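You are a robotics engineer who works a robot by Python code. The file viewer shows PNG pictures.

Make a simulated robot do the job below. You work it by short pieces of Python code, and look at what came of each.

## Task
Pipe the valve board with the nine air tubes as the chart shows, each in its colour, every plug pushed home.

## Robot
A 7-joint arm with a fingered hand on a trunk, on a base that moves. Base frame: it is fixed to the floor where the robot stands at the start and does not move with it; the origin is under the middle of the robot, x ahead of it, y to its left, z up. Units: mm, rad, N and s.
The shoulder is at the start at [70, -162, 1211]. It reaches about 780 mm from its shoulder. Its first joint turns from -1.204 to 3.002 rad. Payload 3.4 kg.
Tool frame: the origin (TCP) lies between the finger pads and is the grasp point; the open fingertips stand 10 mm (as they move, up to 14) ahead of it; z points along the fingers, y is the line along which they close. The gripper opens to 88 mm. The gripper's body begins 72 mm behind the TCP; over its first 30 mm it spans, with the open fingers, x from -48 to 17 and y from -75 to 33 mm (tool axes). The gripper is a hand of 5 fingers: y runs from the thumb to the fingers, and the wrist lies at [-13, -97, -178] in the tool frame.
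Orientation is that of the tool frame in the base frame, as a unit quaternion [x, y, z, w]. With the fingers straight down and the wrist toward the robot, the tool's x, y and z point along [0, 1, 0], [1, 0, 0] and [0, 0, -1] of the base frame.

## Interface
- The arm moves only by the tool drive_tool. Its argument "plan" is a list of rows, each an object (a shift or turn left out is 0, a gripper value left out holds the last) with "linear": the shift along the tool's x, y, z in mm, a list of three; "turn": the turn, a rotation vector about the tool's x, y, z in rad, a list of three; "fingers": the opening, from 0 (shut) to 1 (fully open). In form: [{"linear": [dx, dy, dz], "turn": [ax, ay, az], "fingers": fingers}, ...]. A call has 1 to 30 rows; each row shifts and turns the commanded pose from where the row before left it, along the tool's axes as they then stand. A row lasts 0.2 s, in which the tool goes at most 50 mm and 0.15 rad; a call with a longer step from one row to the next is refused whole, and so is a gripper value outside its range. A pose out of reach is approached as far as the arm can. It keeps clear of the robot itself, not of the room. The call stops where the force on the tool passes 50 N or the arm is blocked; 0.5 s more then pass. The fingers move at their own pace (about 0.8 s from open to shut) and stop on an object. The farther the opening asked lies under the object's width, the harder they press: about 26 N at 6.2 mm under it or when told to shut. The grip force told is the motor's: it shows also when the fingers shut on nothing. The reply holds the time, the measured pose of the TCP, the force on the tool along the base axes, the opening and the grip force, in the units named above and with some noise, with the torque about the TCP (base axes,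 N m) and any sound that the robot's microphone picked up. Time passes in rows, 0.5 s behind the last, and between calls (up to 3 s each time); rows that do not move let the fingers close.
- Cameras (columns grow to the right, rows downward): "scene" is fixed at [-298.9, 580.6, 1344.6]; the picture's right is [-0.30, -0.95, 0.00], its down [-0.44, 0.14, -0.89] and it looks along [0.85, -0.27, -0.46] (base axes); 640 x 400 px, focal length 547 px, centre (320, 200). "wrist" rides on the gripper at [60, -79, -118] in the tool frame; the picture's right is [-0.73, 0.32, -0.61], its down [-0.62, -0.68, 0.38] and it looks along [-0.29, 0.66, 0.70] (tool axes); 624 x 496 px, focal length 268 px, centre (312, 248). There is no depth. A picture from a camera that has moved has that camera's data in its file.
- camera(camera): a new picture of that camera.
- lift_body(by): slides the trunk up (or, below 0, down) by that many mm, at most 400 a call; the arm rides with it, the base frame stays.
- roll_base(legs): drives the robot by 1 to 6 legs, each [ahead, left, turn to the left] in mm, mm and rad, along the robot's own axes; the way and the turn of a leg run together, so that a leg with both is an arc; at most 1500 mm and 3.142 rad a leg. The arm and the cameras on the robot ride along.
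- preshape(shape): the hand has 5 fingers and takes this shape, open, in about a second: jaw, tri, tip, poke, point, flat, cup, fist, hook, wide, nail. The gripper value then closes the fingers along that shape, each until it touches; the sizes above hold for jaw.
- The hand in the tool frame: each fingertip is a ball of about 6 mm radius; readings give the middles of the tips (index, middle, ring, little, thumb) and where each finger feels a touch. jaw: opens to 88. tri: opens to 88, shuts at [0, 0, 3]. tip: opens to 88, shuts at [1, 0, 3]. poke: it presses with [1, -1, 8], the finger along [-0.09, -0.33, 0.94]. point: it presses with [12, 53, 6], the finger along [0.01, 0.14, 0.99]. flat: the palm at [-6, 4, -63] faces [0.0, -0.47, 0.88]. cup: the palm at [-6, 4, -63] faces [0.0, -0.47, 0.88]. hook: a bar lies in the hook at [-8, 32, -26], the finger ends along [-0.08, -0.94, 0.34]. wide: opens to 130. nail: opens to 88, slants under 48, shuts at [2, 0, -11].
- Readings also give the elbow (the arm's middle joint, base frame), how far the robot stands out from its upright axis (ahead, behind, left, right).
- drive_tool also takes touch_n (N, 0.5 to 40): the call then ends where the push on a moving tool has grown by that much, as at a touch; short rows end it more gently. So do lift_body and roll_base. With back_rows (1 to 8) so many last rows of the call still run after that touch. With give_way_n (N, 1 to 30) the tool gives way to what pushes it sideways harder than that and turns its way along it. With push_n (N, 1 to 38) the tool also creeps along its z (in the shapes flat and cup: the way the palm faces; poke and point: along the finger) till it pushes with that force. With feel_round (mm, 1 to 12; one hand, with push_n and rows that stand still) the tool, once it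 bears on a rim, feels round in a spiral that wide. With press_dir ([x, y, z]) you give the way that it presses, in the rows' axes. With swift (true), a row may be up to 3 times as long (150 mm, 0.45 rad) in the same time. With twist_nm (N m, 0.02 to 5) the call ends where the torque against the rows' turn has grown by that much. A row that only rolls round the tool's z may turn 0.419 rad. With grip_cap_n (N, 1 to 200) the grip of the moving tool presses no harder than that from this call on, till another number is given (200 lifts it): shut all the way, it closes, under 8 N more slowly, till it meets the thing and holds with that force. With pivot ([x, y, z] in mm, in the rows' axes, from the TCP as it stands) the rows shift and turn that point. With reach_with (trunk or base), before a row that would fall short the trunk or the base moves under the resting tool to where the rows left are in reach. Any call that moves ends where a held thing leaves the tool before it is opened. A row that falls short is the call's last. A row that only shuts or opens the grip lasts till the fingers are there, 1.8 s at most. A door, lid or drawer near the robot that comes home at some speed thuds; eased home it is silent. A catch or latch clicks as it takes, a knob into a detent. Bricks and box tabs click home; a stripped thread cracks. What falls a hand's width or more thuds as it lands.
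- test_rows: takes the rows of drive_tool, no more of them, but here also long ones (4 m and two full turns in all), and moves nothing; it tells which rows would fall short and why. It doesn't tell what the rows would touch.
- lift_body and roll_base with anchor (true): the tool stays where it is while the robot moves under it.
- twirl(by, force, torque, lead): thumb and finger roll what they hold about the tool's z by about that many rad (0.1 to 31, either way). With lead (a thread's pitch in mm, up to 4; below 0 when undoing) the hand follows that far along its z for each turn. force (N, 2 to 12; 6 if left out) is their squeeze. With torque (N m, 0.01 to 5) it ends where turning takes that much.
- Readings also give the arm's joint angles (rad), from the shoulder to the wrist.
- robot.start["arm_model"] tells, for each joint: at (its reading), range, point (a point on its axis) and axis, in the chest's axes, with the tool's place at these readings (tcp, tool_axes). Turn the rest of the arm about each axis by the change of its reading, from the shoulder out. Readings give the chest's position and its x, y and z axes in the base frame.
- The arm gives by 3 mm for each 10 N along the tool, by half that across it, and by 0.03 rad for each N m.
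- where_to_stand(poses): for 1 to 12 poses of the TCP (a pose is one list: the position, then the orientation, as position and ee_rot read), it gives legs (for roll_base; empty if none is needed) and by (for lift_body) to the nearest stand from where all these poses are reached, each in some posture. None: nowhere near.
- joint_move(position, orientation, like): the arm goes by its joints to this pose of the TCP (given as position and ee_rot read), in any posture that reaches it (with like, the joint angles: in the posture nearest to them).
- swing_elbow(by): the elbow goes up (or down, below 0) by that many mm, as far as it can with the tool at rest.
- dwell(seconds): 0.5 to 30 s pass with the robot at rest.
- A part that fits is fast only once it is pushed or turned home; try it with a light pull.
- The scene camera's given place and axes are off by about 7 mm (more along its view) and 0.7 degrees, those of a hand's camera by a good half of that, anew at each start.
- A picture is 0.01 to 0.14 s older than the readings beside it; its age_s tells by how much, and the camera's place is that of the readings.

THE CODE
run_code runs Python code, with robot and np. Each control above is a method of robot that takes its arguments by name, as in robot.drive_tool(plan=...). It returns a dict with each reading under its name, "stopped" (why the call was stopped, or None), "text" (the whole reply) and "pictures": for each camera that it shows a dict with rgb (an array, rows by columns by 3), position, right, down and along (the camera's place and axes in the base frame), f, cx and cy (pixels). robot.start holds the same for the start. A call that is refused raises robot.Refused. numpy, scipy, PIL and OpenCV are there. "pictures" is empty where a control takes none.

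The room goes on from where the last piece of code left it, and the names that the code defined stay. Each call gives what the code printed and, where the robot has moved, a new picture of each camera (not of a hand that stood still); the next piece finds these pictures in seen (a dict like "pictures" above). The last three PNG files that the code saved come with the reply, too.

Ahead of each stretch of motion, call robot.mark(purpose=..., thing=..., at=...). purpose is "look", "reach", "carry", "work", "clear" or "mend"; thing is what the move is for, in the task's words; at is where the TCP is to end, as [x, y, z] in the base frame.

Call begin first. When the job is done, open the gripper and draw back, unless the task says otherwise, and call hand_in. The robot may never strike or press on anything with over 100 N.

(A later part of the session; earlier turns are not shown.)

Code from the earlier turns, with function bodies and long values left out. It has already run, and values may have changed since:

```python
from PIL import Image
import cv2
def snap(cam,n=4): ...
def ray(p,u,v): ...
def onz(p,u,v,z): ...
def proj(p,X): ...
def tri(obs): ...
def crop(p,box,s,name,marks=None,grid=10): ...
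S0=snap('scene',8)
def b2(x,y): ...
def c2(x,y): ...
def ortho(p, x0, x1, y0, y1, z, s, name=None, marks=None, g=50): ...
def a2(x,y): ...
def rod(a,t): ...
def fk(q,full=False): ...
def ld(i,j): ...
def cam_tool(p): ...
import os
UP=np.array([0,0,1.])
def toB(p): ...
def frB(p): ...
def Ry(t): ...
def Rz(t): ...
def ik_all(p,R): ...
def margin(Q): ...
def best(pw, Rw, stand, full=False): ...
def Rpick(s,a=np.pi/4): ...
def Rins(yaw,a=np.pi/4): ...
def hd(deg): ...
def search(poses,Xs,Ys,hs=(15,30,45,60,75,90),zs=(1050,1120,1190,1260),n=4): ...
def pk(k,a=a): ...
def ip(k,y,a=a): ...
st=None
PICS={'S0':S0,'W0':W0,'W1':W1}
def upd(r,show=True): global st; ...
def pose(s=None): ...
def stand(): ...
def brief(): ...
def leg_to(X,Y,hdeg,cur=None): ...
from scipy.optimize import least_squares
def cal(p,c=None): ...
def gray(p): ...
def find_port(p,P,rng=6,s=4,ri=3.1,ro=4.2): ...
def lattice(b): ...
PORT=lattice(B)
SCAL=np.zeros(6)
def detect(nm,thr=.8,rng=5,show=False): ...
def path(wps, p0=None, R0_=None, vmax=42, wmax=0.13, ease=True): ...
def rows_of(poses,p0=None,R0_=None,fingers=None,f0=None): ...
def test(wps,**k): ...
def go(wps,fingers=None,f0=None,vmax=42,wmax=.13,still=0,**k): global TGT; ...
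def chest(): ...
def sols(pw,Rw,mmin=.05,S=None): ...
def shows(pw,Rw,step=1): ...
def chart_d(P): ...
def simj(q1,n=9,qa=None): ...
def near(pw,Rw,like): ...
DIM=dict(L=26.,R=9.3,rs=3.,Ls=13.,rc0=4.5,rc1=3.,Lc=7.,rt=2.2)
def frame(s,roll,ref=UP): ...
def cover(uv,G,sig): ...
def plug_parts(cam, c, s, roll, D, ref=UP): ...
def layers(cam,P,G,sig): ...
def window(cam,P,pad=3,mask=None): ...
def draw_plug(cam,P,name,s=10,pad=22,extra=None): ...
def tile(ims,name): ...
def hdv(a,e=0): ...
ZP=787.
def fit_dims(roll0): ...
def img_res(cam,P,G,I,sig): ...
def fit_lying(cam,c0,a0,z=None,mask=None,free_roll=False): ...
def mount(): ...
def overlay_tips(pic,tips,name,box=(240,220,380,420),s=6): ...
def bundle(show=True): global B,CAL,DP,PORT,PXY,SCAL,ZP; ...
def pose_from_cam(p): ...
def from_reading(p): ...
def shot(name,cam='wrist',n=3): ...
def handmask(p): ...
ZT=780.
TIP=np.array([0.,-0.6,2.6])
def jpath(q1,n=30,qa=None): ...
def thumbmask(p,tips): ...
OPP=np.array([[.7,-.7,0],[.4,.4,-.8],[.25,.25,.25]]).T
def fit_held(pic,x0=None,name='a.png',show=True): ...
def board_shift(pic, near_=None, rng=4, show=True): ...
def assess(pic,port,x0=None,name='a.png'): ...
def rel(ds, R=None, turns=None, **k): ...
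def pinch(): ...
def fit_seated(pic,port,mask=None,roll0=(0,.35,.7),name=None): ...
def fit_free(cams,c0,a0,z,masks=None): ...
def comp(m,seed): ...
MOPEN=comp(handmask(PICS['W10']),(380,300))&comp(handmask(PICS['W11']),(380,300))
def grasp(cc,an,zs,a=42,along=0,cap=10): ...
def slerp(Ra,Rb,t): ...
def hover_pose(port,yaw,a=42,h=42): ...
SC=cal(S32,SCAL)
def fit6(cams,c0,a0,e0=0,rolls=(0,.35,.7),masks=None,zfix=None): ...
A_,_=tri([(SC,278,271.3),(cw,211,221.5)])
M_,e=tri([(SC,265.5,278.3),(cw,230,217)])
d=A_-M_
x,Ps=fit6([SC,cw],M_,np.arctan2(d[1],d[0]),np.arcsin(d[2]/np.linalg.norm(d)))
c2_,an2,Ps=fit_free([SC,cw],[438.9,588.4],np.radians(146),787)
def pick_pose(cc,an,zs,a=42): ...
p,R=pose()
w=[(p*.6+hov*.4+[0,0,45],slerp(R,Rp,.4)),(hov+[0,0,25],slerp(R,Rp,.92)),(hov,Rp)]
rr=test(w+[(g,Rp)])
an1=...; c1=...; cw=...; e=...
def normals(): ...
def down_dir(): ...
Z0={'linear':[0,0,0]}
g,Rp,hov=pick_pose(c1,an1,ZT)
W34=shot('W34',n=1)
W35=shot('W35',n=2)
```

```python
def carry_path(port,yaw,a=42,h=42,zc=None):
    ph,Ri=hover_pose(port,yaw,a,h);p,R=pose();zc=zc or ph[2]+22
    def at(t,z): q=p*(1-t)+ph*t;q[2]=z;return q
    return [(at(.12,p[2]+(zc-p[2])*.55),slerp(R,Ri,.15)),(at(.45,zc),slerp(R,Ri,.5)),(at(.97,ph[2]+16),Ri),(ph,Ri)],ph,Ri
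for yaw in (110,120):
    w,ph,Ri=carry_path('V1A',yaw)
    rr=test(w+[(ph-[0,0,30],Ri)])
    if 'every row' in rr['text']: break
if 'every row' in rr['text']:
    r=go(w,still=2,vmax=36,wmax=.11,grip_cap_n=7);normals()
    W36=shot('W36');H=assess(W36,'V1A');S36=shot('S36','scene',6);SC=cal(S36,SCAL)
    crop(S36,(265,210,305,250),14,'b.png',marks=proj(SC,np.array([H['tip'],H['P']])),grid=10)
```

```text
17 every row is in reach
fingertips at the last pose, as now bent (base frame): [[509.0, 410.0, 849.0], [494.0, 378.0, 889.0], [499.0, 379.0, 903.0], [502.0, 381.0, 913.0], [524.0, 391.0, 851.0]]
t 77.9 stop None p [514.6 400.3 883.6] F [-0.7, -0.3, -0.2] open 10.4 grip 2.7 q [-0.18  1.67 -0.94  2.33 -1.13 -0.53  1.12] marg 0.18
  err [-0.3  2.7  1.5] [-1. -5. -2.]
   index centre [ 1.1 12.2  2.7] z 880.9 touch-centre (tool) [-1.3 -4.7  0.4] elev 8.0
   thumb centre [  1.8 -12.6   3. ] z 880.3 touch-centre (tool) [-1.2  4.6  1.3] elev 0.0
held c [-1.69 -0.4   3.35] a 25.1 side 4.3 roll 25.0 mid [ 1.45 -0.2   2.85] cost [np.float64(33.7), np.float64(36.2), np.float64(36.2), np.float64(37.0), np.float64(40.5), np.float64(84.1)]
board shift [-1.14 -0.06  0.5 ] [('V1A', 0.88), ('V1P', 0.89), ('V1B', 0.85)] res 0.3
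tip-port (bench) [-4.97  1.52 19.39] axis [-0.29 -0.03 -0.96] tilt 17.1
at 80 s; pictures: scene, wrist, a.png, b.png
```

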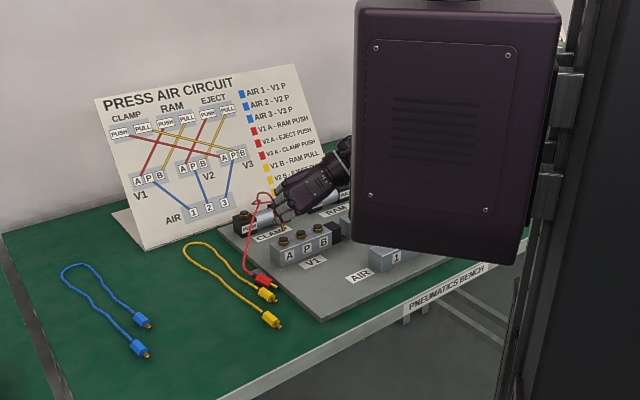

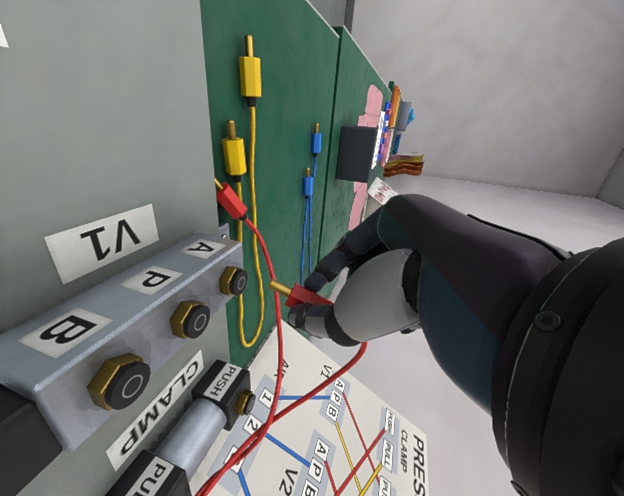

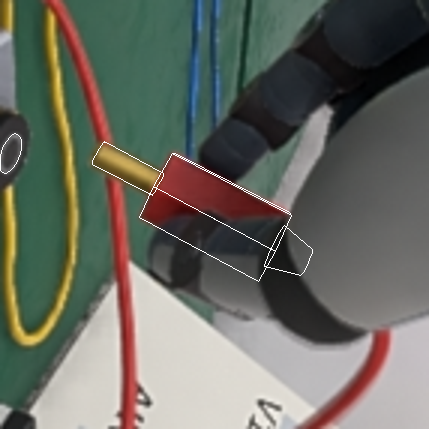

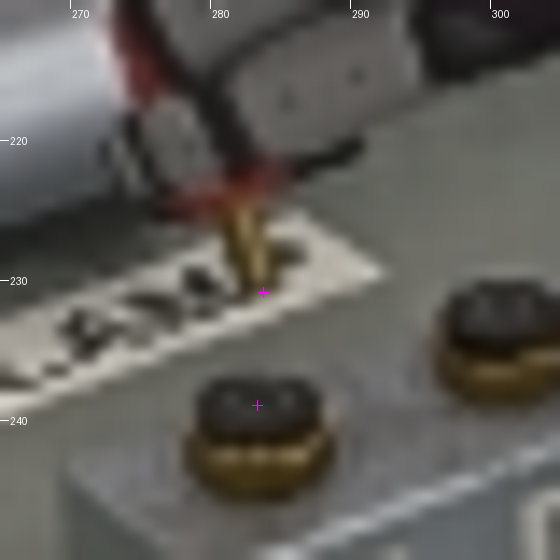

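```python
def scene_crop(H,name='b.png',pic=None):
    Sx=pic or shot('Sx','scene',5);SC=cal(Sx,SCAL);uv=proj(SC,H['P']);u,v=uv.astype(int)
    crop(Sx,(u-18,v-24,u+18,v+10),14,name,marks=proj(SC,np.array([H['tip'],H['P']])),grid=5);print('scene tip,port',proj(SC,H['tip']),uv)
d=H['P']+[0,0,3.5]-H['tip']
r=rel([d*[.6,.6,.25],d*[1,1,.55],d*[1,1,.85],d],still=2)
W37=shot('W37');H=assess(W37,'V1A',H['x']);scene_crop(H)
```

```text
t 81.7 stop None p [519.7 401.6 868.4] F [0.5, 0.6, -0.1] open 10.0 grip 3.0 q [-0.18  1.62 -0.94  2.27 -1.18 -0.5   1.14] marg 0.24
  moved [  5.1   1.3 -15.2] asked [  5.2   0.2 -15.9] [-0.52, 0.29, -0.41] [1.1, 12.2, 2.7] [1.8, -12.6, 3.0]
held c [-1.57 -0.4   3.59] a 24.9 side 5.1 roll 26.0 mid [ 1.45 -0.2   2.85] cost [np.float64(46.8)]
board shift [-1.43  1.45  0.34] [('V1A', 0.81), ('V1P', 0.87), ('V1B', 0.85)] res 0.2
tip-port (bench) [-0.1  -0.13  4.17] axis [-0.3  -0.02 -0.95] tilt 17.6
scene tip,port [282.6  237.21] [282.6  239.23]
at 82 s; pictures: scene, wrist, a.png, b.png
```

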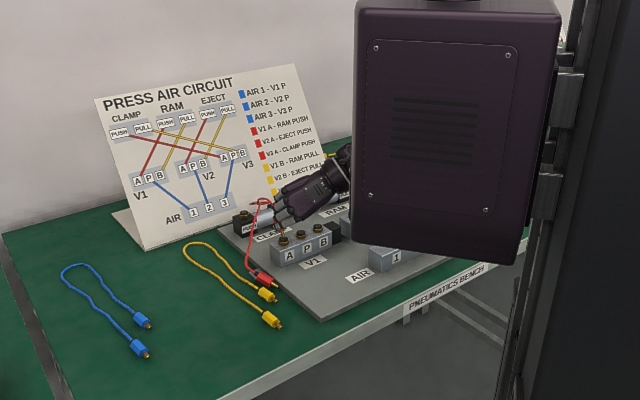

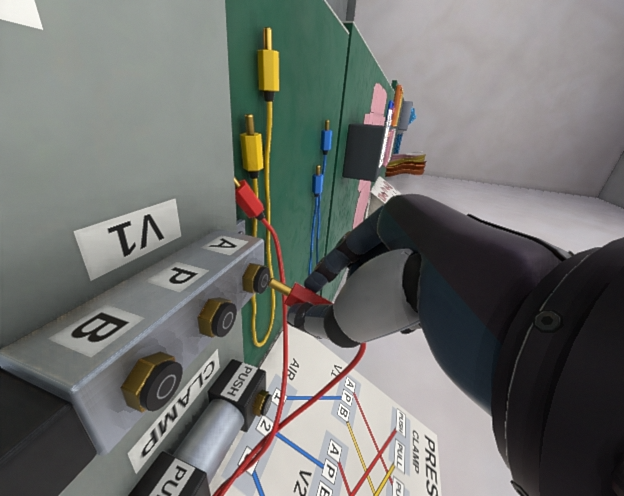

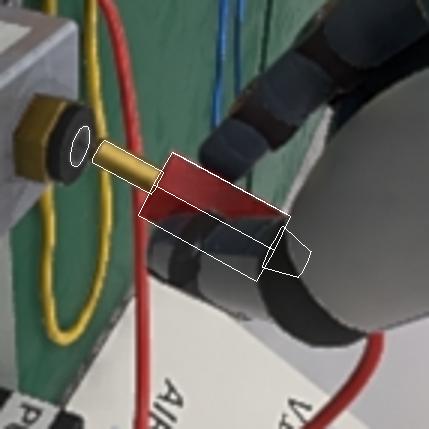

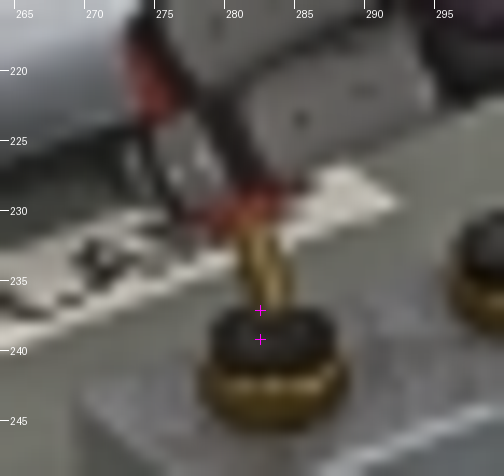

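```python
robot.mark(purpose='work',thing='red plug into V1 A',at=(PORT['V1A']+[0,0,20]).round().tolist())
e0=H['P']-H['tip'];lev=(H['tip']-pinch())@H['ax'];print('lever',lev)
axis_pt=H['tip']-H['ax']*lev;lat=(H['P']-axis_pt)*[1,1,0];print('lat',lat)
d1=e0+[0,0,-1.5]
r=rel([e0*[1,1,.5],d1,d1*[0,0,1]+lat*.35+[0,0,-.3],d1*[0,0,1]+lat*.7+[0,0,-.6],d1*[0,0,1]+lat+[0,0,-1.2],d1*[0,0,1]+lat+[0,0,-2.7]],touch_n=5,still=1);normals()
W38=shot('W38');H2=assess(W38,'V1A',H['x'],None);crop(W38,(240,255,340,335),8,'a.png',grid=10);scene_crop(H2);print('pinch-port',toB(pinch()-H2['P']))
```

```text
lever 24.06180016638844
lat [-6.64 -2.7  -0.  ]
t 83.3 stop stopped in row 5: the held thing left the tool; the commanded pose is now the measured one p [515.8 398.8 861.7] F [-0.2, -0.4, 0.6] open 0.7 grip 0.1 q [-0.18  1.6  -0.95  2.26 -1.18 -0.51  1.13] marg 0.25
  moved [-3.9 -2.8 -6.7] asked [-6.6 -2.7 -8.4] None [1.2, 7.3, 2.7] [0.0, -6.0, 3.1]
  no touch
held c [-0.57  0.3   8.94] a -6.5 side -5.0 roll 0.0 mid [0.6  0.65 2.9 ] cost [np.float64(60.1)]
board shift [-1.29  0.12  0.57] [('V1P', 0.87), ('V1B', 0.85)] res 0.3
tip-port (bench) [-11.23  -6.82   0.63] axis [-0.67 -0.34 -0.66] tilt 48.5
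scene tip,port [290.02 240.05] [283.31 238.97]
pinch-port [ 1.4   0.65 21.34]
at 83 s; pictures: scene, wrist, a.png, b.png
```

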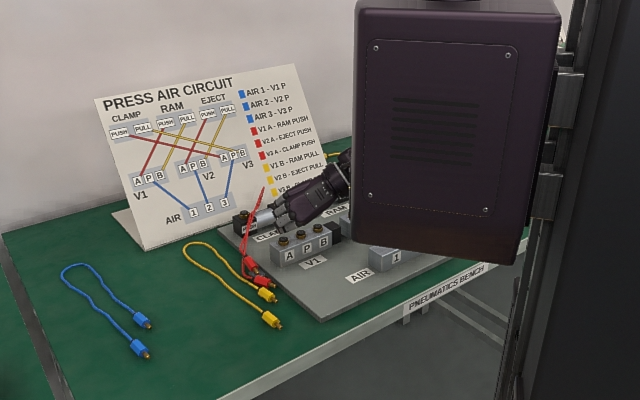

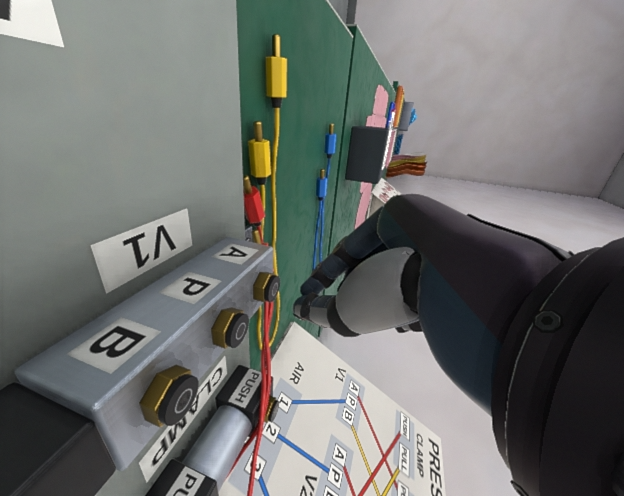

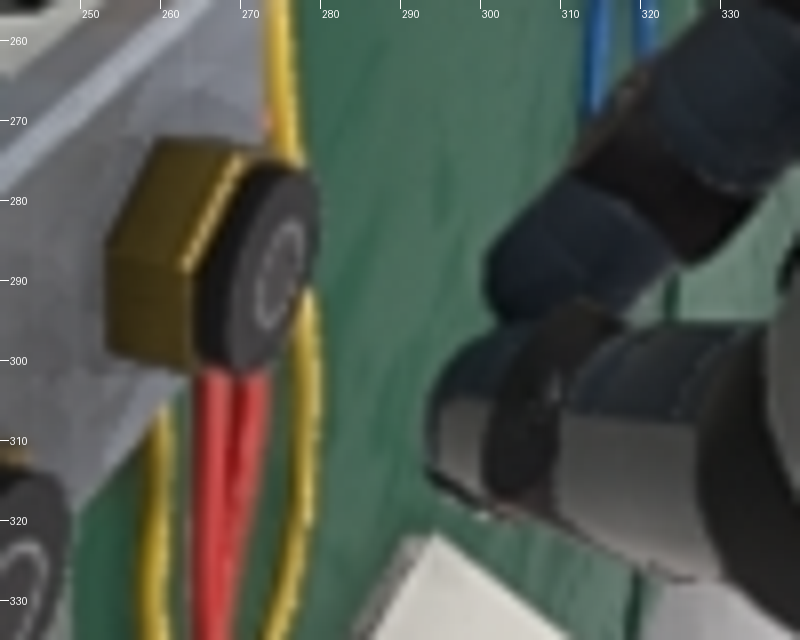

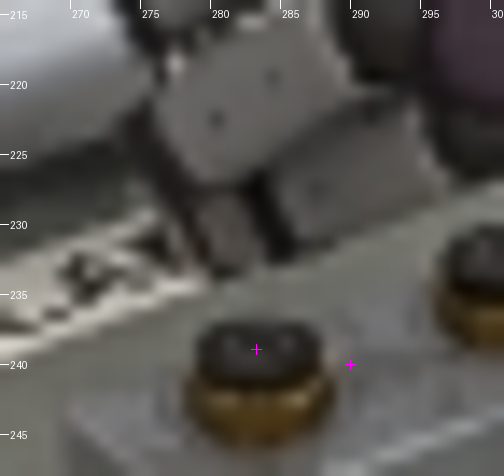

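```python
S39=shot('S39','scene',5);W39=shot('W39');SC=cal(S39,SCAL);cw=cal(W39)
crop(S39,(200,170,320,335),7,'a.png',grid=10)
crop(W39,(190,110,330,496),3,'b.png',grid=20)
ortho(SC,380,600,380,560,787,4,'c.png',g=25)
```

```text
at 83 s; pictures: a.png, b.png, c.png
```

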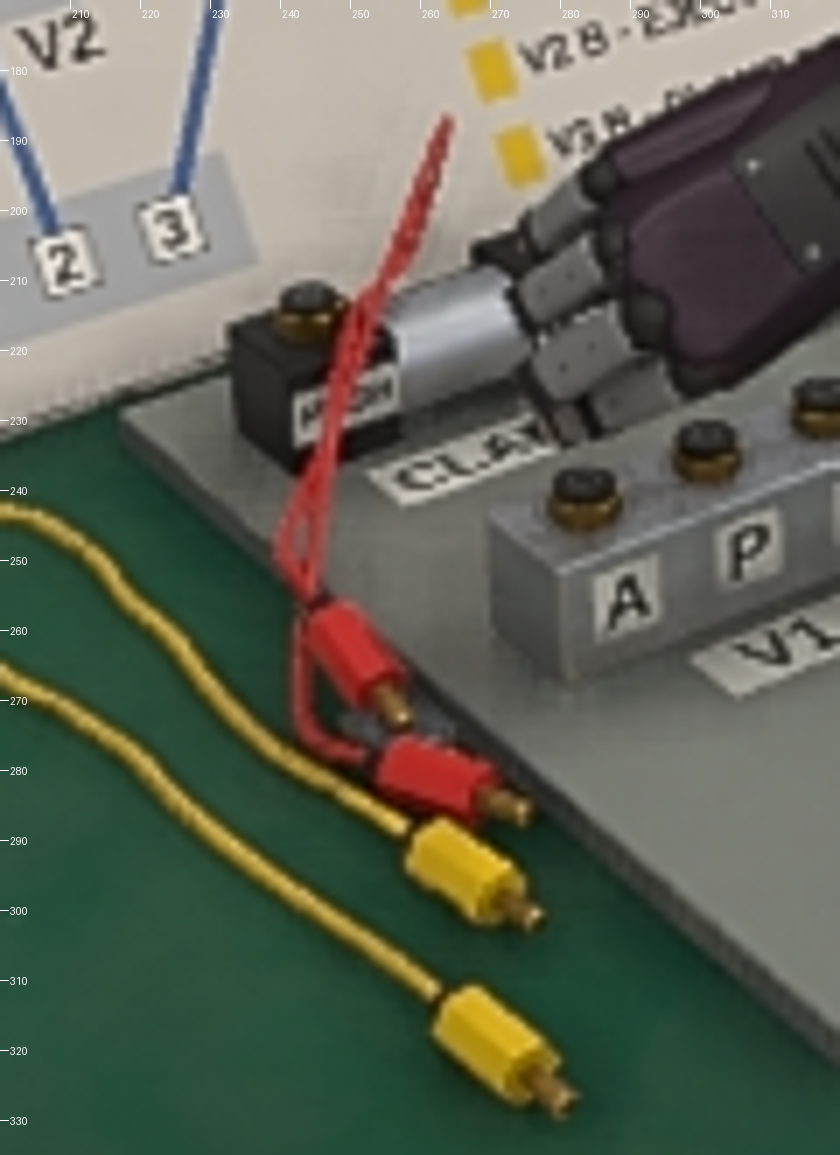

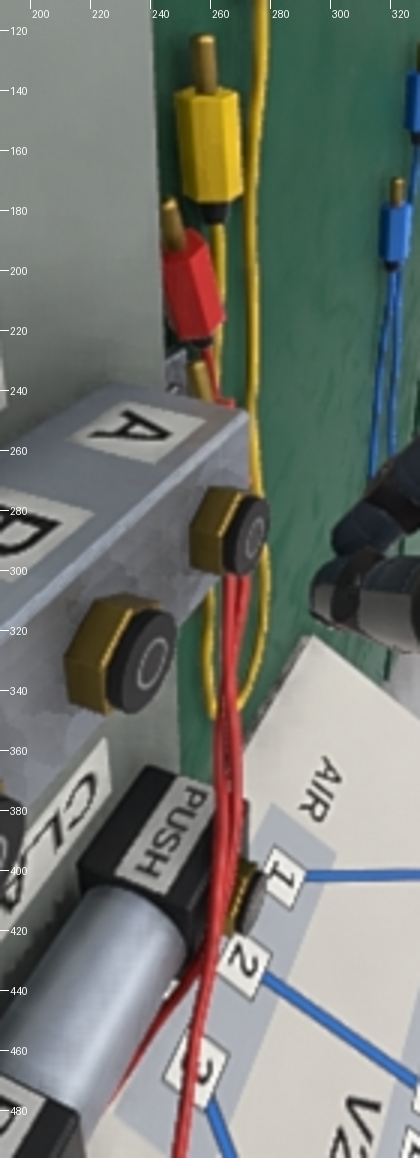

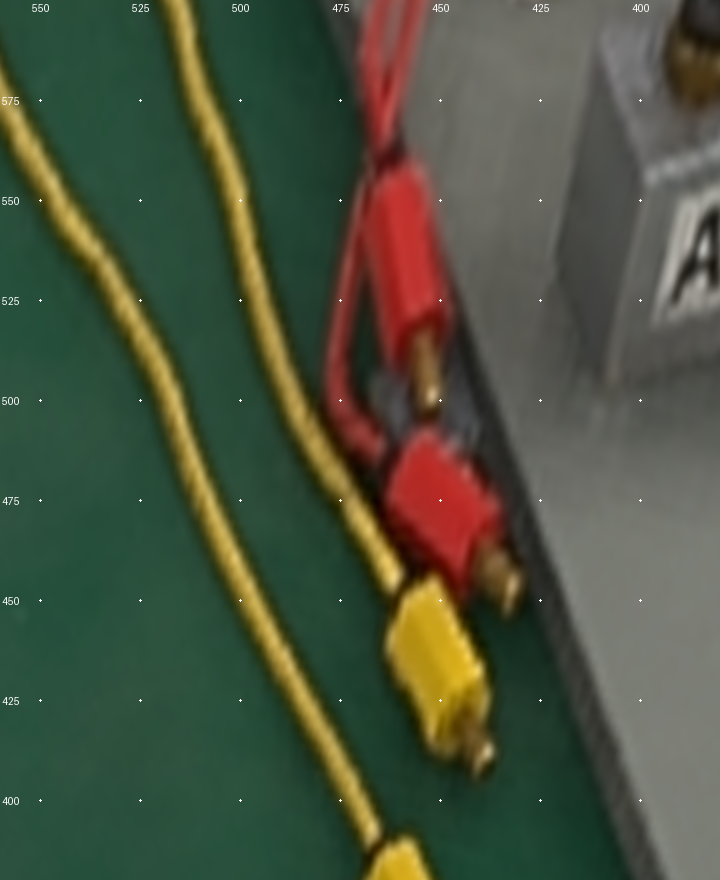

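```python
crop(W39,(235,165,285,265),10,'a.png',grid=5)
T2,e=tri([(SC,256.8,272.3),(cw,256.0,231.5)]);print('Lr2 tip',T2,toB(T2),e)
T1,e=tri([(SC,274.0,285.3),(cw,246.5,177.5)]);print('Lr1 tip',T1,toB(T1),e)
M1,e=tri([(SC,262.3,281.2),(cw,253.8,204.5)]);print('Lr1 mid',M1,toB(M1),e)
o,d=ray(SC,250.7,263.4)
for z in (787,790,793,796,799,802): q=onz(SC,250.7,263.4,z);print(z,q,toB(q),np.linalg.norm(q-T2))
SC0=cal(S0,SCAL)
for z in (790,792): print('edge',[toB(onz(SC0,*uv,z)) for uv in[(217.7,228.7),(320.3,318.3)]])
cw3=cal(PICS['W3']);cw4=cal(PICS['W4']);print(tri([(SC0,217.7,228.7),(cw3,214.7,317.7)]),tri([(SC0,320.5,318.2),(cw4,52.5,401.5)]))
```

```text
Lr2 tip [491.12 454.12 792.7 ] [615.   263.06 792.7 ] [1.5, 1.5]
Lr1 tip [450.42 432.77 788.74] [569.5  256.6  788.74] [1.1, 1.1]
Lr1 mid [468.97 449.48 788.64] [592.58 266.12 788.64] [0.7, 0.7]
787 [533.26 458.08 787.  ] [656.03 252.65 787.  ] 42.712286569397676
790 [528.72 458.73 790.  ] [651.97 254.79 790.  ] 37.98234548225534
793 [524.18 459.38 793.  ] [647.91 256.93 793.  ] 33.4821749694563
796 [519.64 460.03 796.  ] [643.85 259.06 796.  ] 29.31777346665384
799 [515.1  460.69 799.  ] [639.79 261.2  799.  ] 25.653186340172596
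802 [510.56 461.34 802.  ] [635.74 263.34 802.  ] 22.731441348274746
edge [array([802.03, 243.92, 790.  ]), array([452.34, 246.52, 790.  ])]
edge [array([798.77, 245.38, 792.  ]), array([450.36, 247.98, 792.  ])]
(array([671.48, 499.17, 791.33]), [0.2, 0.2]) (array([341.79, 384.47, 791.32]), [0.4, 0.4])
at 83 s; pictures: a.png
```

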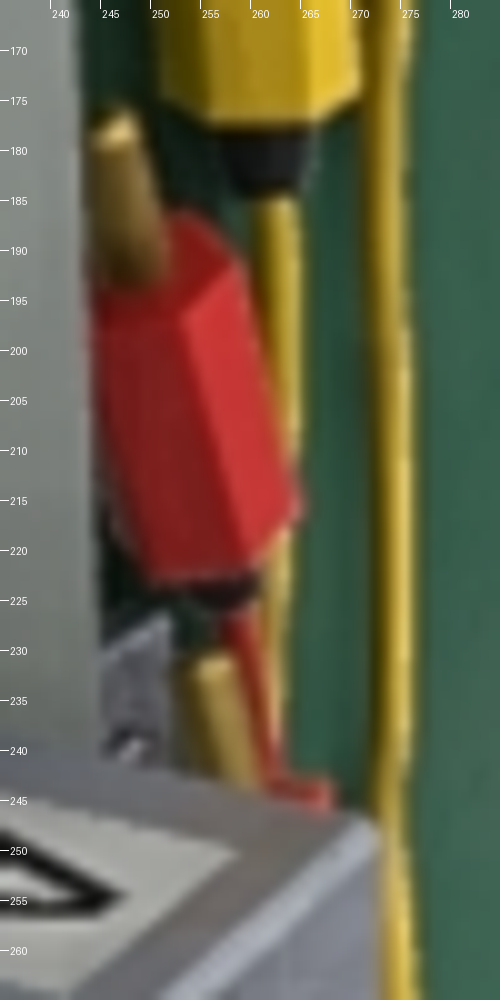

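```python
ZB=790.
def Rgrip(s,a,phi=0):
    # s: plug axis (may slope); phi>0: index finger lower than the thumb
    s=s/np.linalg.norm(s);u=UP-s*(UP@s);u/=np.linalg.norm(u)
    z=s*np.sin(a)-u*np.cos(a);x=s*np.cos(a)+u*np.sin(a);R=np.array([x,np.cross(z,x),z]).T
    Rr=rod(s,phi)
    if (Rr@R[:,1])[2]*phi>0: Rr=rod(s,-phi)
    return Rr@R
cc=np.array([516.5,460.4,797.]);s=(T2-[0,0,1.3]-cc);s/=np.linalg.norm(s);print(s)
x,Ps=fit6([SC],cc+[0,0,1.3],np.arctan2(s[1],s[0]),np.arcsin(s[2]),zfix=798.3);print(x[:3],np.degrees(x[3:]));draw_plug(SC,Ps[0],'a.png')
Rp=Rgrip(s,np.radians(42),np.radians(8));g=cc-Rp@TIP;hov=g+[0,0,30]-s*14
p,R=pose()
w=[(p*.8+hov*.2+[0,0,40],slerp(R,Rp,.2)),(p*.2+hov*.8+[0,0,50],slerp(R,Rp,.8)),(hov+[0,0,15],Rp),(hov,Rp)]
rr=test(w+[(g,Rp)]);shows(g,Rp,2)
if 'every row' in rr['text']:
    robot.mark(purpose='mend',thing='fallen plug of the red air tube',at=g.round().tolist())
    r=go(w,fingers=.32,still=1,grip_cap_n=10);print(st['fingertips'])
    W40=shot('W40');S40=shot('S40','scene');crop(W40,(180,220,400,440),5,'b.png',grid=20)
```

```text
[-0.95 -0.23 -0.21]
[515.39 460.18 798.29] [-160.54  -17.87   17.04]
14 every row is in reach
fingertips at the last pose, as now bent (base frame): [[514.0, 466.0, 795.0], [544.0, 468.0, 830.0], [559.0, 468.0, 830.0], [569.0, 469.0, 830.0], [517.0, 455.0, 797.0]]
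   [ 1.33  1.07 -2.2   1.49  2.62 -0.63 -1.02] [ 632.   29. 1155.] 0.25
   [ 0.99  1.14 -1.69  1.49  2.26 -0.75 -0.79] [ 612.    6. 1122.] 0.6
   [ 0.62  1.11 -1.15  1.49  1.99 -0.92 -0.66] [ 589.   -7. 1086.] 0.5
   [ 0.35  1.01 -0.71  1.49  1.77 -1.1  -0.59] [ 564.   -8. 1049.] 0.32
   [ 0.21  0.87 -0.39  1.49  1.59 -1.29 -0.57] [ 540.    2. 1013.] 0.13
   [ 1.33  1.07 -2.2   1.49 -0.53  0.63  2.12] [ 632.   29. 1155.] 0.37
   [ 0.99  1.14 -1.69  1.49 -0.88  0.75  2.35] [ 612.    6. 1122.] 0.66
   [ 0.62  1.11 -1.15  1.49 -1.15  0.92  2.48] [ 589.   -7. 1086.] 0.5
   [ 0.35  1.01 -0.71  1.49 -1.37  1.1   2.55] [ 564.   -8. 1049.] 0.32
   [ 0.21  0.87 -0.39  1.49 -1.56  1.29  2.57] [ 540.    2. 1013.] 0.13
t 88.0 stop None p [531.6 463.1 831.8] F [0.1, -0.1, -0.7] open 27.5 grip 0.0 q [ 0.39  1.05 -0.69  1.54  1.79 -1.14 -0.54] marg 0.27
  err [ 0.7 -1.7 -0.3] [-0. -2. -0.]
[[-0.1, 20.7, 3.7], [-7.7, -3.8, -40.1], [-21.0, -6.4, -45.6], [-29.9, -6.7, -52.2], [0.3, -20.4, 3.6]]
at 88 s; pictures: scene, wrist, a.png, b.png
```

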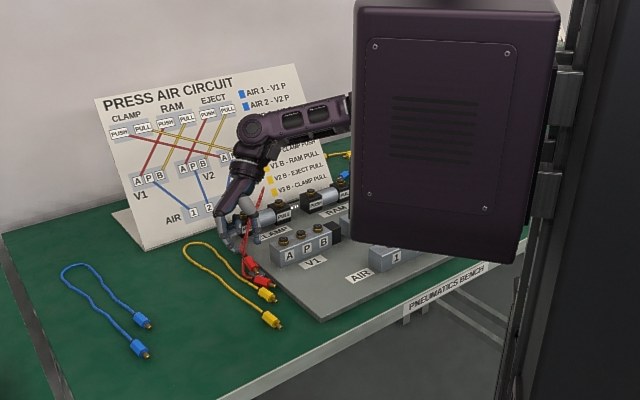

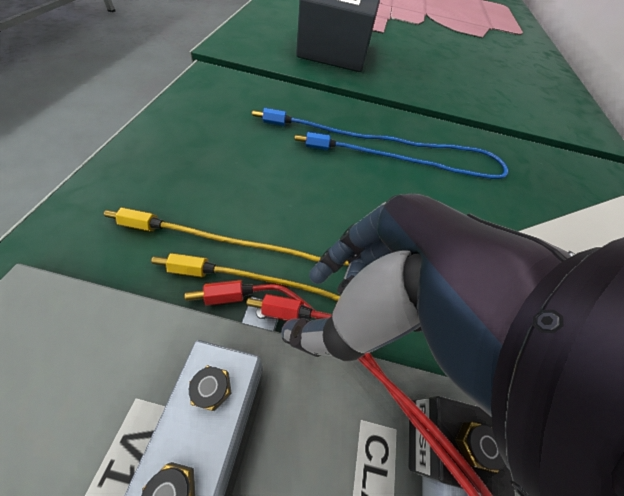

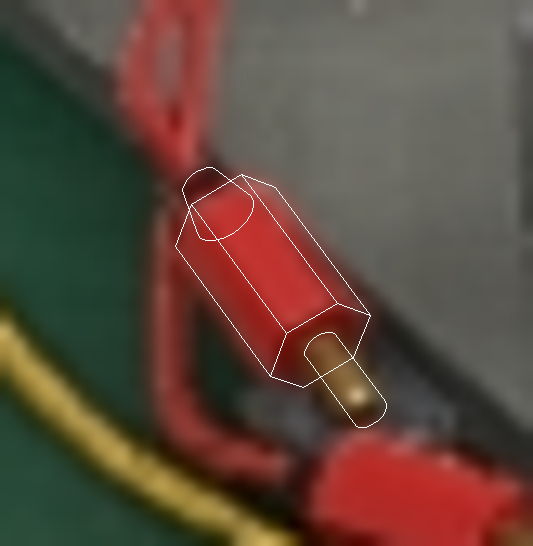

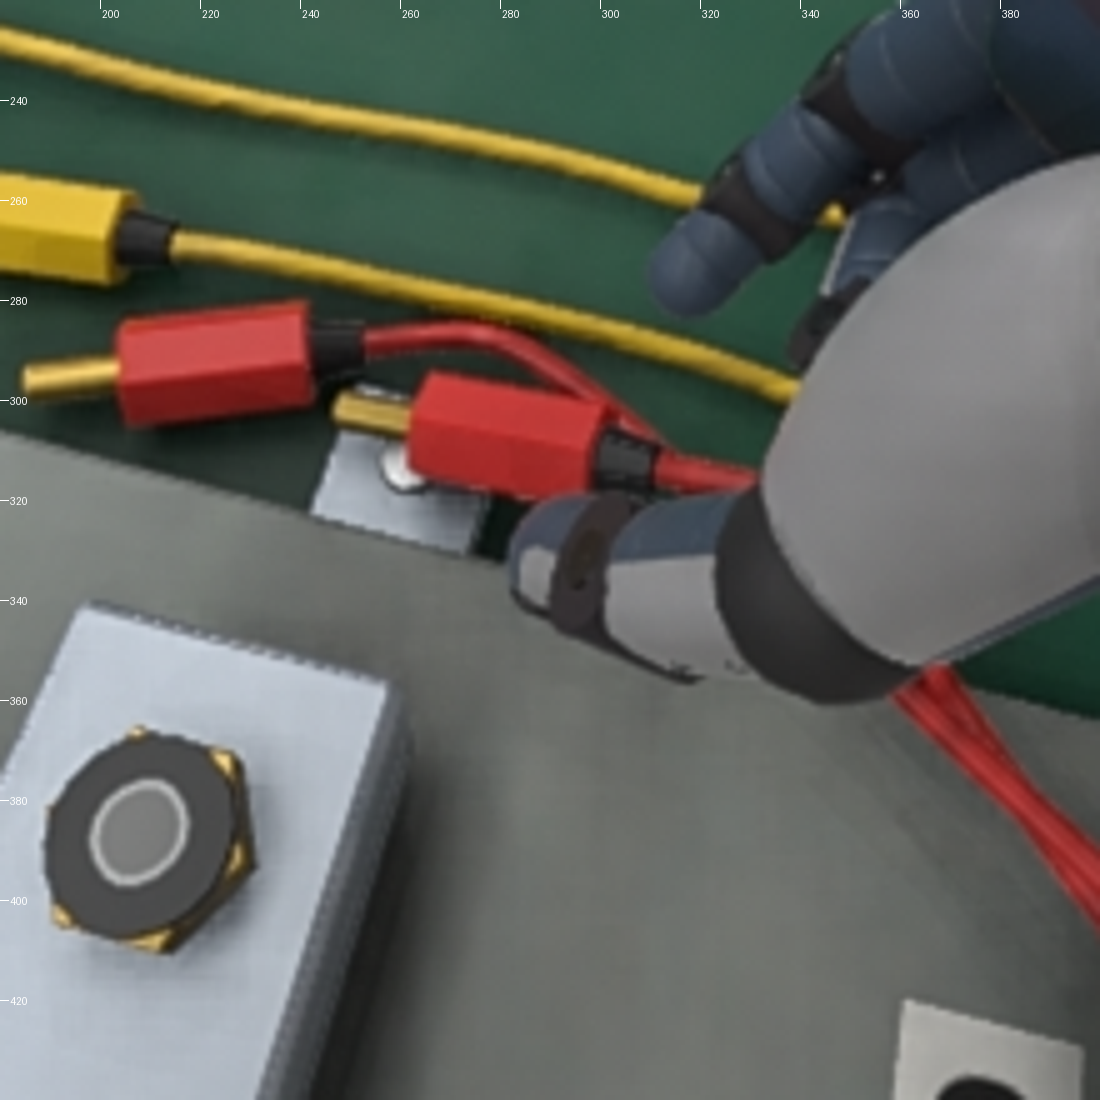

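```python
def mkres(cam,P,sig,pad,mask=None):
    h,w=cam['rgb'].shape[:2];mask=np.zeros((h,w),bool) if mask is None else mask
    G,I=window(cam,P,pad,mask);I=I@OPP
    G2,_=window(cam,P,pad-.5 if sig<1 else pad-1.5,None);hole=np.zeros((h,w),np.float32);hole[G2[:,1].astype(int),G2[:,0].astype(int)]=1
    wgt=(1-hole)*(~mask);im=cam['rgb'].astype(np.float32);bl=lambda x,s:cv2.GaussianBlur(x,(0,0),s)
    num=bl(im*wgt[...,None],1.5)+1e-3*bl(im*wgt[...,None],6);den=bl(wgt,1.5)+1e-3*bl(wgt,6)
    BG=(num/(den[...,None]+1e-12))[G[:,1].astype(int),G[:,0].astype(int)]@OPP
    def f(P):
        Lr,bg=layers(cam,P,G,sig)
        n=len(P['stem'])//2;a_,b_=proj(cam,np.array([P['stem'][:n].mean(0),P['stem'][n:].mean(0)]));d=(b_-a_)/np.linalg.norm(b_-a_);nn=np.array([-d[1],d[0]])
        sc=np.abs((proj(cam,P['stem'])-a_)@nn).max();lat=np.clip((G-a_)@nn/sc,-1,1);lon=((G-a_)@d/sc+4.5)/4.5
        A=np.concatenate([Lr,Lr[:6]*lon*.3,[Lr[8]*lat*.3,Lr[8]*lat**2*.3]]).T;reg=np.r_[np.full(11,1e-2),np.full(8,.3)]
        J=I-BG*bg[:,None];col=np.linalg.solve(A.T@A+np.diag(reg),A.T@J)
        return (A@col-J).ravel()
    return f
def fit6(cams,c0,a0,e0=0,rolls=(0,.35,.7),masks=None,zfix=None,flat=False):
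    mk=lambda cam,x:plug_parts(cam,x[:3],hdv(x[3],x[4]),x[5],DIM);out=[]
    for r0 in rolls:
        x=np.array([*c0,a0,e0,r0])
        for sig,pad in((1.5,5),(.7,2.5)):
            fs=[mkres(cam,mk(cam,x),sig,pad,None if masks is None else masks[i]) for i,cam in enumerate(cams)]
            f=lambda x:np.concatenate([g_(mk(cam,x)) for cam,g_ in zip(cams,fs)]+([np.full(25,(x[2]-zfix)*20)] if zfix else [])+([np.full(25,x[4]*300),np.full(25,x[5]*100)] if flat else []))
            o=least_squares(f,x,loss='soft_l1',f_scale=6,x_scale=[1,1,1,.05,.05,.1],max_nfev=12,ftol=1e-4);x=o.x
        out.append((o.cost/len(o.fun),x))
    print('  costs',[(round(c,1),np.degrees(x[5]).round()) for c,x in out])
    x=min(out,key=lambda t:t[0])[1];return x,[mk(cam,x) for cam in cams]
cw=cal(W40);SC=cal(S40,SCAL)
M_,e=tri([(SC,250.7,263.4),(cw,281,308.5)]);T_,e2=tri([(SC,256.8,272.3),(cw,247,301.5),(cal(W39),256,231.5)]);print(M_,e,T_,e2,np.linalg.norm(M_-T_))
tm=np.zeros((496,624),np.uint8);cv2.fillPoly(tm,[np.array([(279,336),(282,322),(290,317),(305,316),(330,316),(340,290),(360,290),(360,370),(279,350)],np.int32)],1);tm=tm>0
d=T_-M_
x,Ps=fit6([cw,SC],M_,np.arctan2(d[1],d[0]),np.arcsin(d[2]/np.linalg.norm(d)),masks=[tm,None]);print(x[:3],toB(x[:3]),np.degrees(x[3:]))
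tile([draw_plug(cw,Ps[0],None),draw_plug(SC,Ps[1],None)],'a.png')
s=hdv(x[3],x[4]);u,v=frame(s,x[5]);R0g=Rgrip(s,np.radians(42),0)
print('flat normals, elevation toward the index side',[np.degrees(np.arctan2((u*np.cos(t)+v*np.sin(t))@frame(s,0)[0],(u*np.cos(t)+v*np.sin(t))@R0g[:,1])).round() for t in np.radians(np.arange(0,360,60))])
```

```text
[513.98 459.88 799.32] [1.0, 1.0] [490.39 452.71 793.15] [2.4, 1.7, 1.0] 25.410820665579724
  costs [(np.float64(14.6), np.float64(6.0)), (np.float64(14.0), np.float64(18.0)), (np.float64(14.7), np.float64(66.0))]
[514.55 459.92 798.32] [639.01 260.66 798.32] [-161.55  -14.78   17.65]
flat normals, elevation toward the index side [np.float64(72.0), np.float64(12.0), np.float64(-48.0), np.float64(-108.0), np.float64(-168.0), np.float64(132.0)]
at 88 s; pictures: a.png
```

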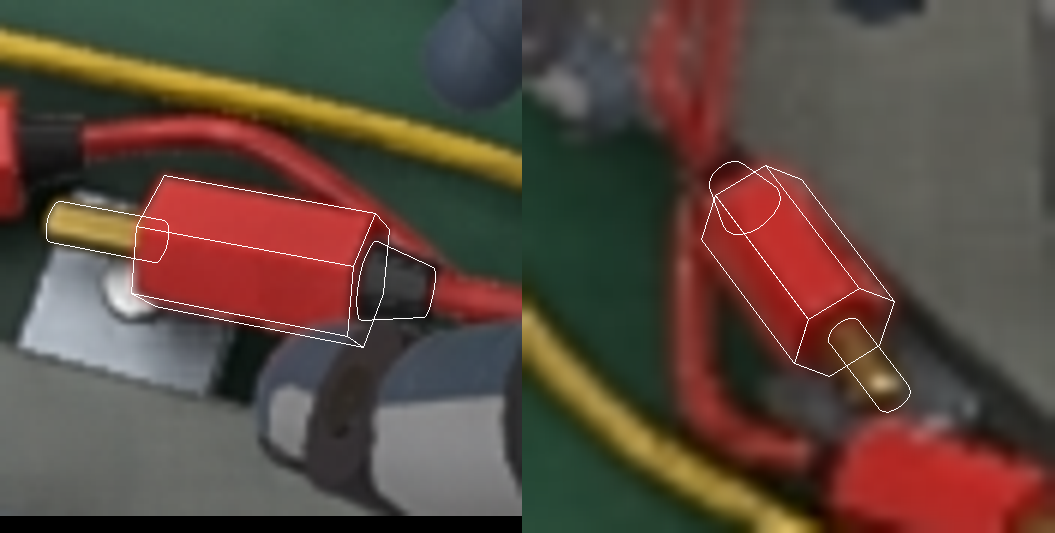

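```python
Rp=Rgrip(s,np.radians(42),np.radians(-2));g=x[:3]-s*1.5+[0,0,.2]-Rp@TIP
r=go([(g+[0,0,12]-s*5,Rp),(g,Rp)],vmax=14,touch_n=3);normals()
r=upd(robot.drive_tool(plan=[{'fingers':0.}]+[Z0]*3,grip_cap_n=10));normals()
W41=shot('W41',n=1)
robot.mark(purpose='carry',thing='red air tube plug to V1 A',at=(PORT['V1A']+[0,0,20]).round().tolist())
r=rel([[0,0,z] for z in(4,11,20)]);normals()
W42=shot('W42',n=2);hc,hs,hx,HP=fit_held(W42,None,'b.png')
crop(W41,(250,260,360,360),7,'a.png',grid=20)
```

```text
t 90.2 stop stopped in row 4: the force on the tool changed by as much as was asked; the commanded pose now lies on the row's line, as far along as the tool got p [516.7 461.7 804. ] F [0.0, -0.4, -0.1] open 28.4 grip 0.1 q [ 0.28  1.   -0.63  1.48  1.89 -1.1  -0.86] marg 0.31
  err [-0.2  0.4  2.8] [-4.  2. -1.]
   thumb centre [  0.7 -20.6   2.9] z 801.1 touch-centre (tool) [-5.1 -2.4  7. ] elev -74.0
t 92.5 stop None p [516.7 461.8 803.8] F [0.5, -0.1, 0.1] open 11.4 grip 10.3 q [ 0.28  1.   -0.63  1.48  1.89 -1.1  -0.86] marg 0.31
   index centre [0.8 9.4 2.9] z 801.9 touch-centre (tool) [-0.9 -4.   0.4] elev -13.0
   thumb centre [  0.1 -11.6   2.1] z 801.6 touch-centre (tool) [-0.9  3.6  0.1] elev -6.0
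t 93.4 stop None p [517.8 462.7 824.5] F [-0.1, -0.1, -0.9] open 10.4 grip 4.9 q [ 0.29  1.04 -0.62  1.54  1.9  -1.11 -0.81] marg 0.31
  moved [ 1.1  0.9 20.7] asked [ 0  0 20] None [0.8, 9.4, 2.9] [0.2, -12.5, 2.6]
   index centre [0.8 9.4 2.9] z 822.6 touch-centre (tool) [-1.2 -4.1  1.1] elev -22.0
   thumb centre [  0.2 -12.5   2.6] z 821.9 touch-centre (tool) [-1.1  4.4  0.6] elev -11.0
held c [-0.4  -0.64  6.05] a 36.1 side 1.4 roll 45.0 mid [ 0.5  -1.55  2.75] cost [np.float64(48.4), np.float64(48.9), np.float64(50.8), np.float64(53.4), np.float64(53.6), np.float64(59.6)]
at 94 s; pictures: scene, wrist, b.png, a.png
```

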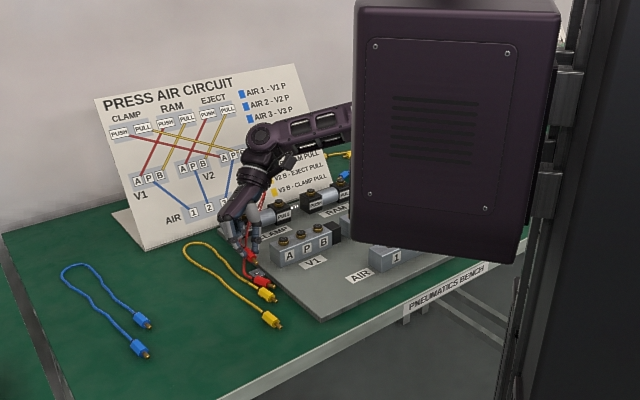

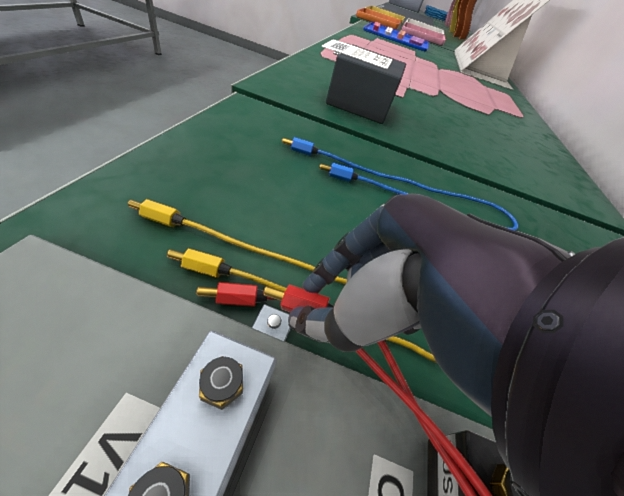

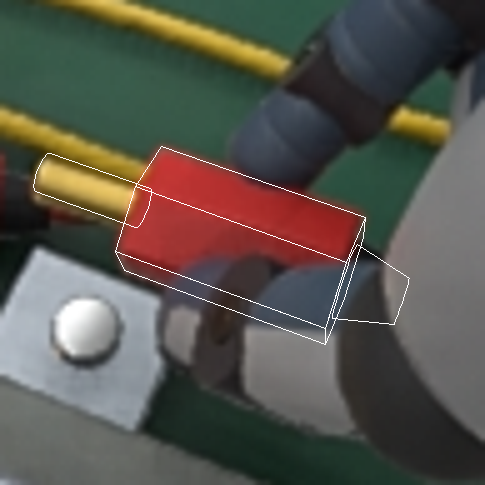

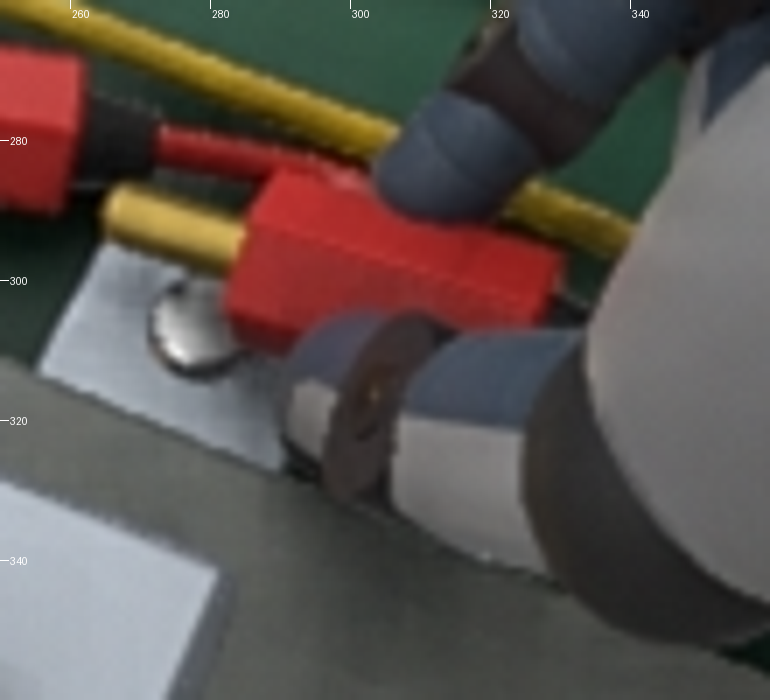

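```python
p,R=pose();an=np.radians(172);Rp=Rgrip(hdv(an),np.arctan2(hs[2],hs[0]),0)
dest=frB([565,385,787.5]);g=dest-Rp@hc
w=[(p*.75+g*.25+[0,0,16],slerp(R,Rp,.25)),(g+[0,0,22],Rp),(g+[0,0,2],Rp)]
rr=test(w,vmax=30,wmax=.09)
if 'every row' in rr['text']:
    robot.mark(purpose='mend',thing='red air tube plug, to a free spot for a new grip',at=g.round().tolist())
    r=go(w,vmax=30,wmax=.09);normals()
    W43=shot('W43',n=1);crop(W43,(230,240,370,360),6,'a.png',grid=20)
```

```text
8 every row is in reach
fingertips at the last pose, as now bent (base frame): [[404.0, 562.0, 790.0], [439.0, 545.0, 827.0], [453.0, 542.0, 824.0], [464.0, 539.0, 821.0], [403.0, 540.0, 791.0]]
t 95.1 stop stopped in row 6: the held thing left the tool; the commanded pose is now the measured one p [447.8 517.5 820.1] F [0.1, -0.4, -0.3] open 0.0 grip 0.9 q [ 0.25  0.97 -0.69  1.76  1.66 -0.8  -0.28] marg 0.62
  err [ 41.4 -34.9  25.5] [ 15. -58. 180.]
  no touch
at 95 s; pictures: scene, wrist, a.png
```

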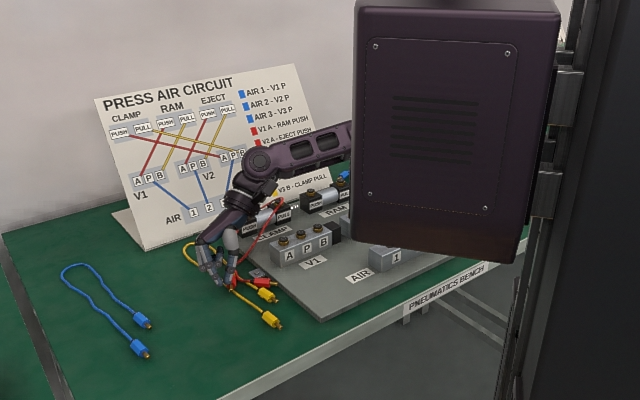

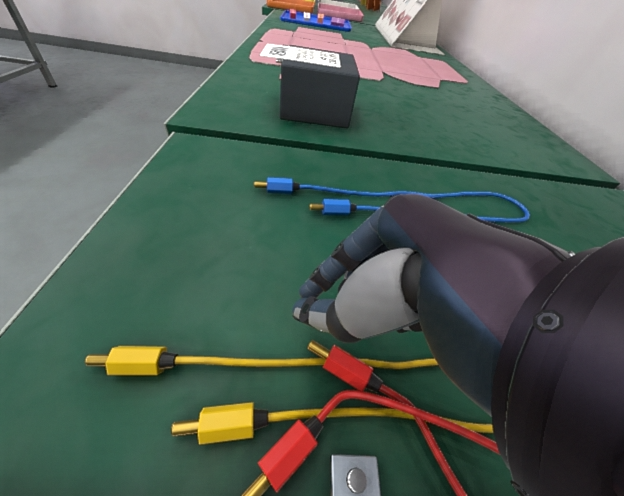

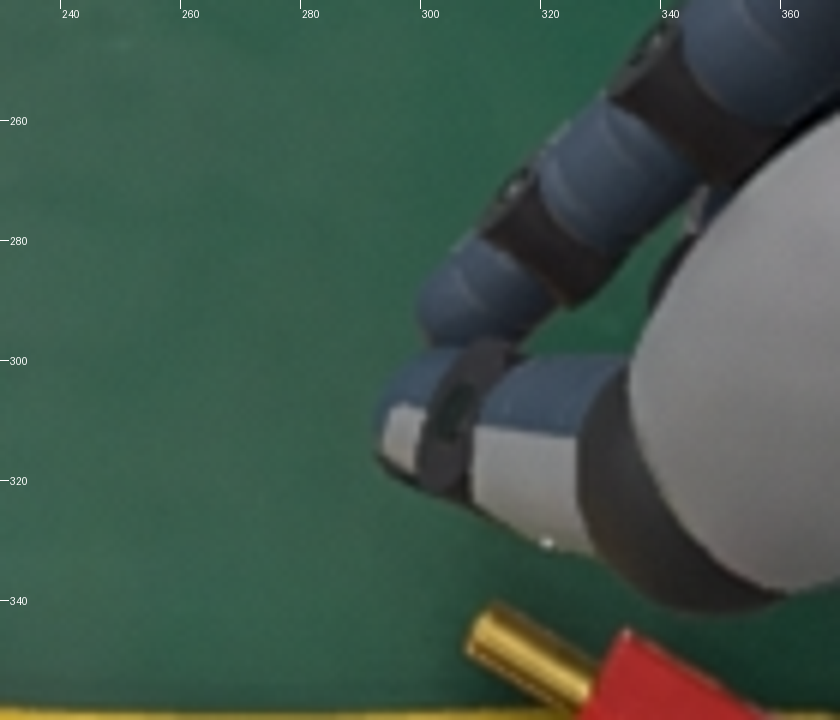

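```python
W44=shot('W44');S44=shot('S44','scene');cw=cal(W44);SC=cal(S44,SCAL)
crop(W44,(230,320,480,496),6,'a.png',grid=20)
crop(S44,(200,180,320,335),6,'b.png',grid=10)
c0=onz(cw,349,367,787);t0=onz(cw,311,346,787);d=t0-c0
x,Ps=fit6([cw],c0,np.arctan2(d[1],d[0]),0);print(x[:3],toB(x[:3]),np.degrees(x[3:]));draw_plug(cw,Ps[0],'c.png')
```

```text
costs [(np.float64(12.0), np.float64(-4.0)), (np.float64(12.0), np.float64(-4.0)), (np.float64(11.9), np.float64(56.0))]
[481.31 501.6  791.09] [621.69 311.08 791.09] [172.88   0.57  55.88]
at 95 s; pictures: a.png, b.png, c.png
```

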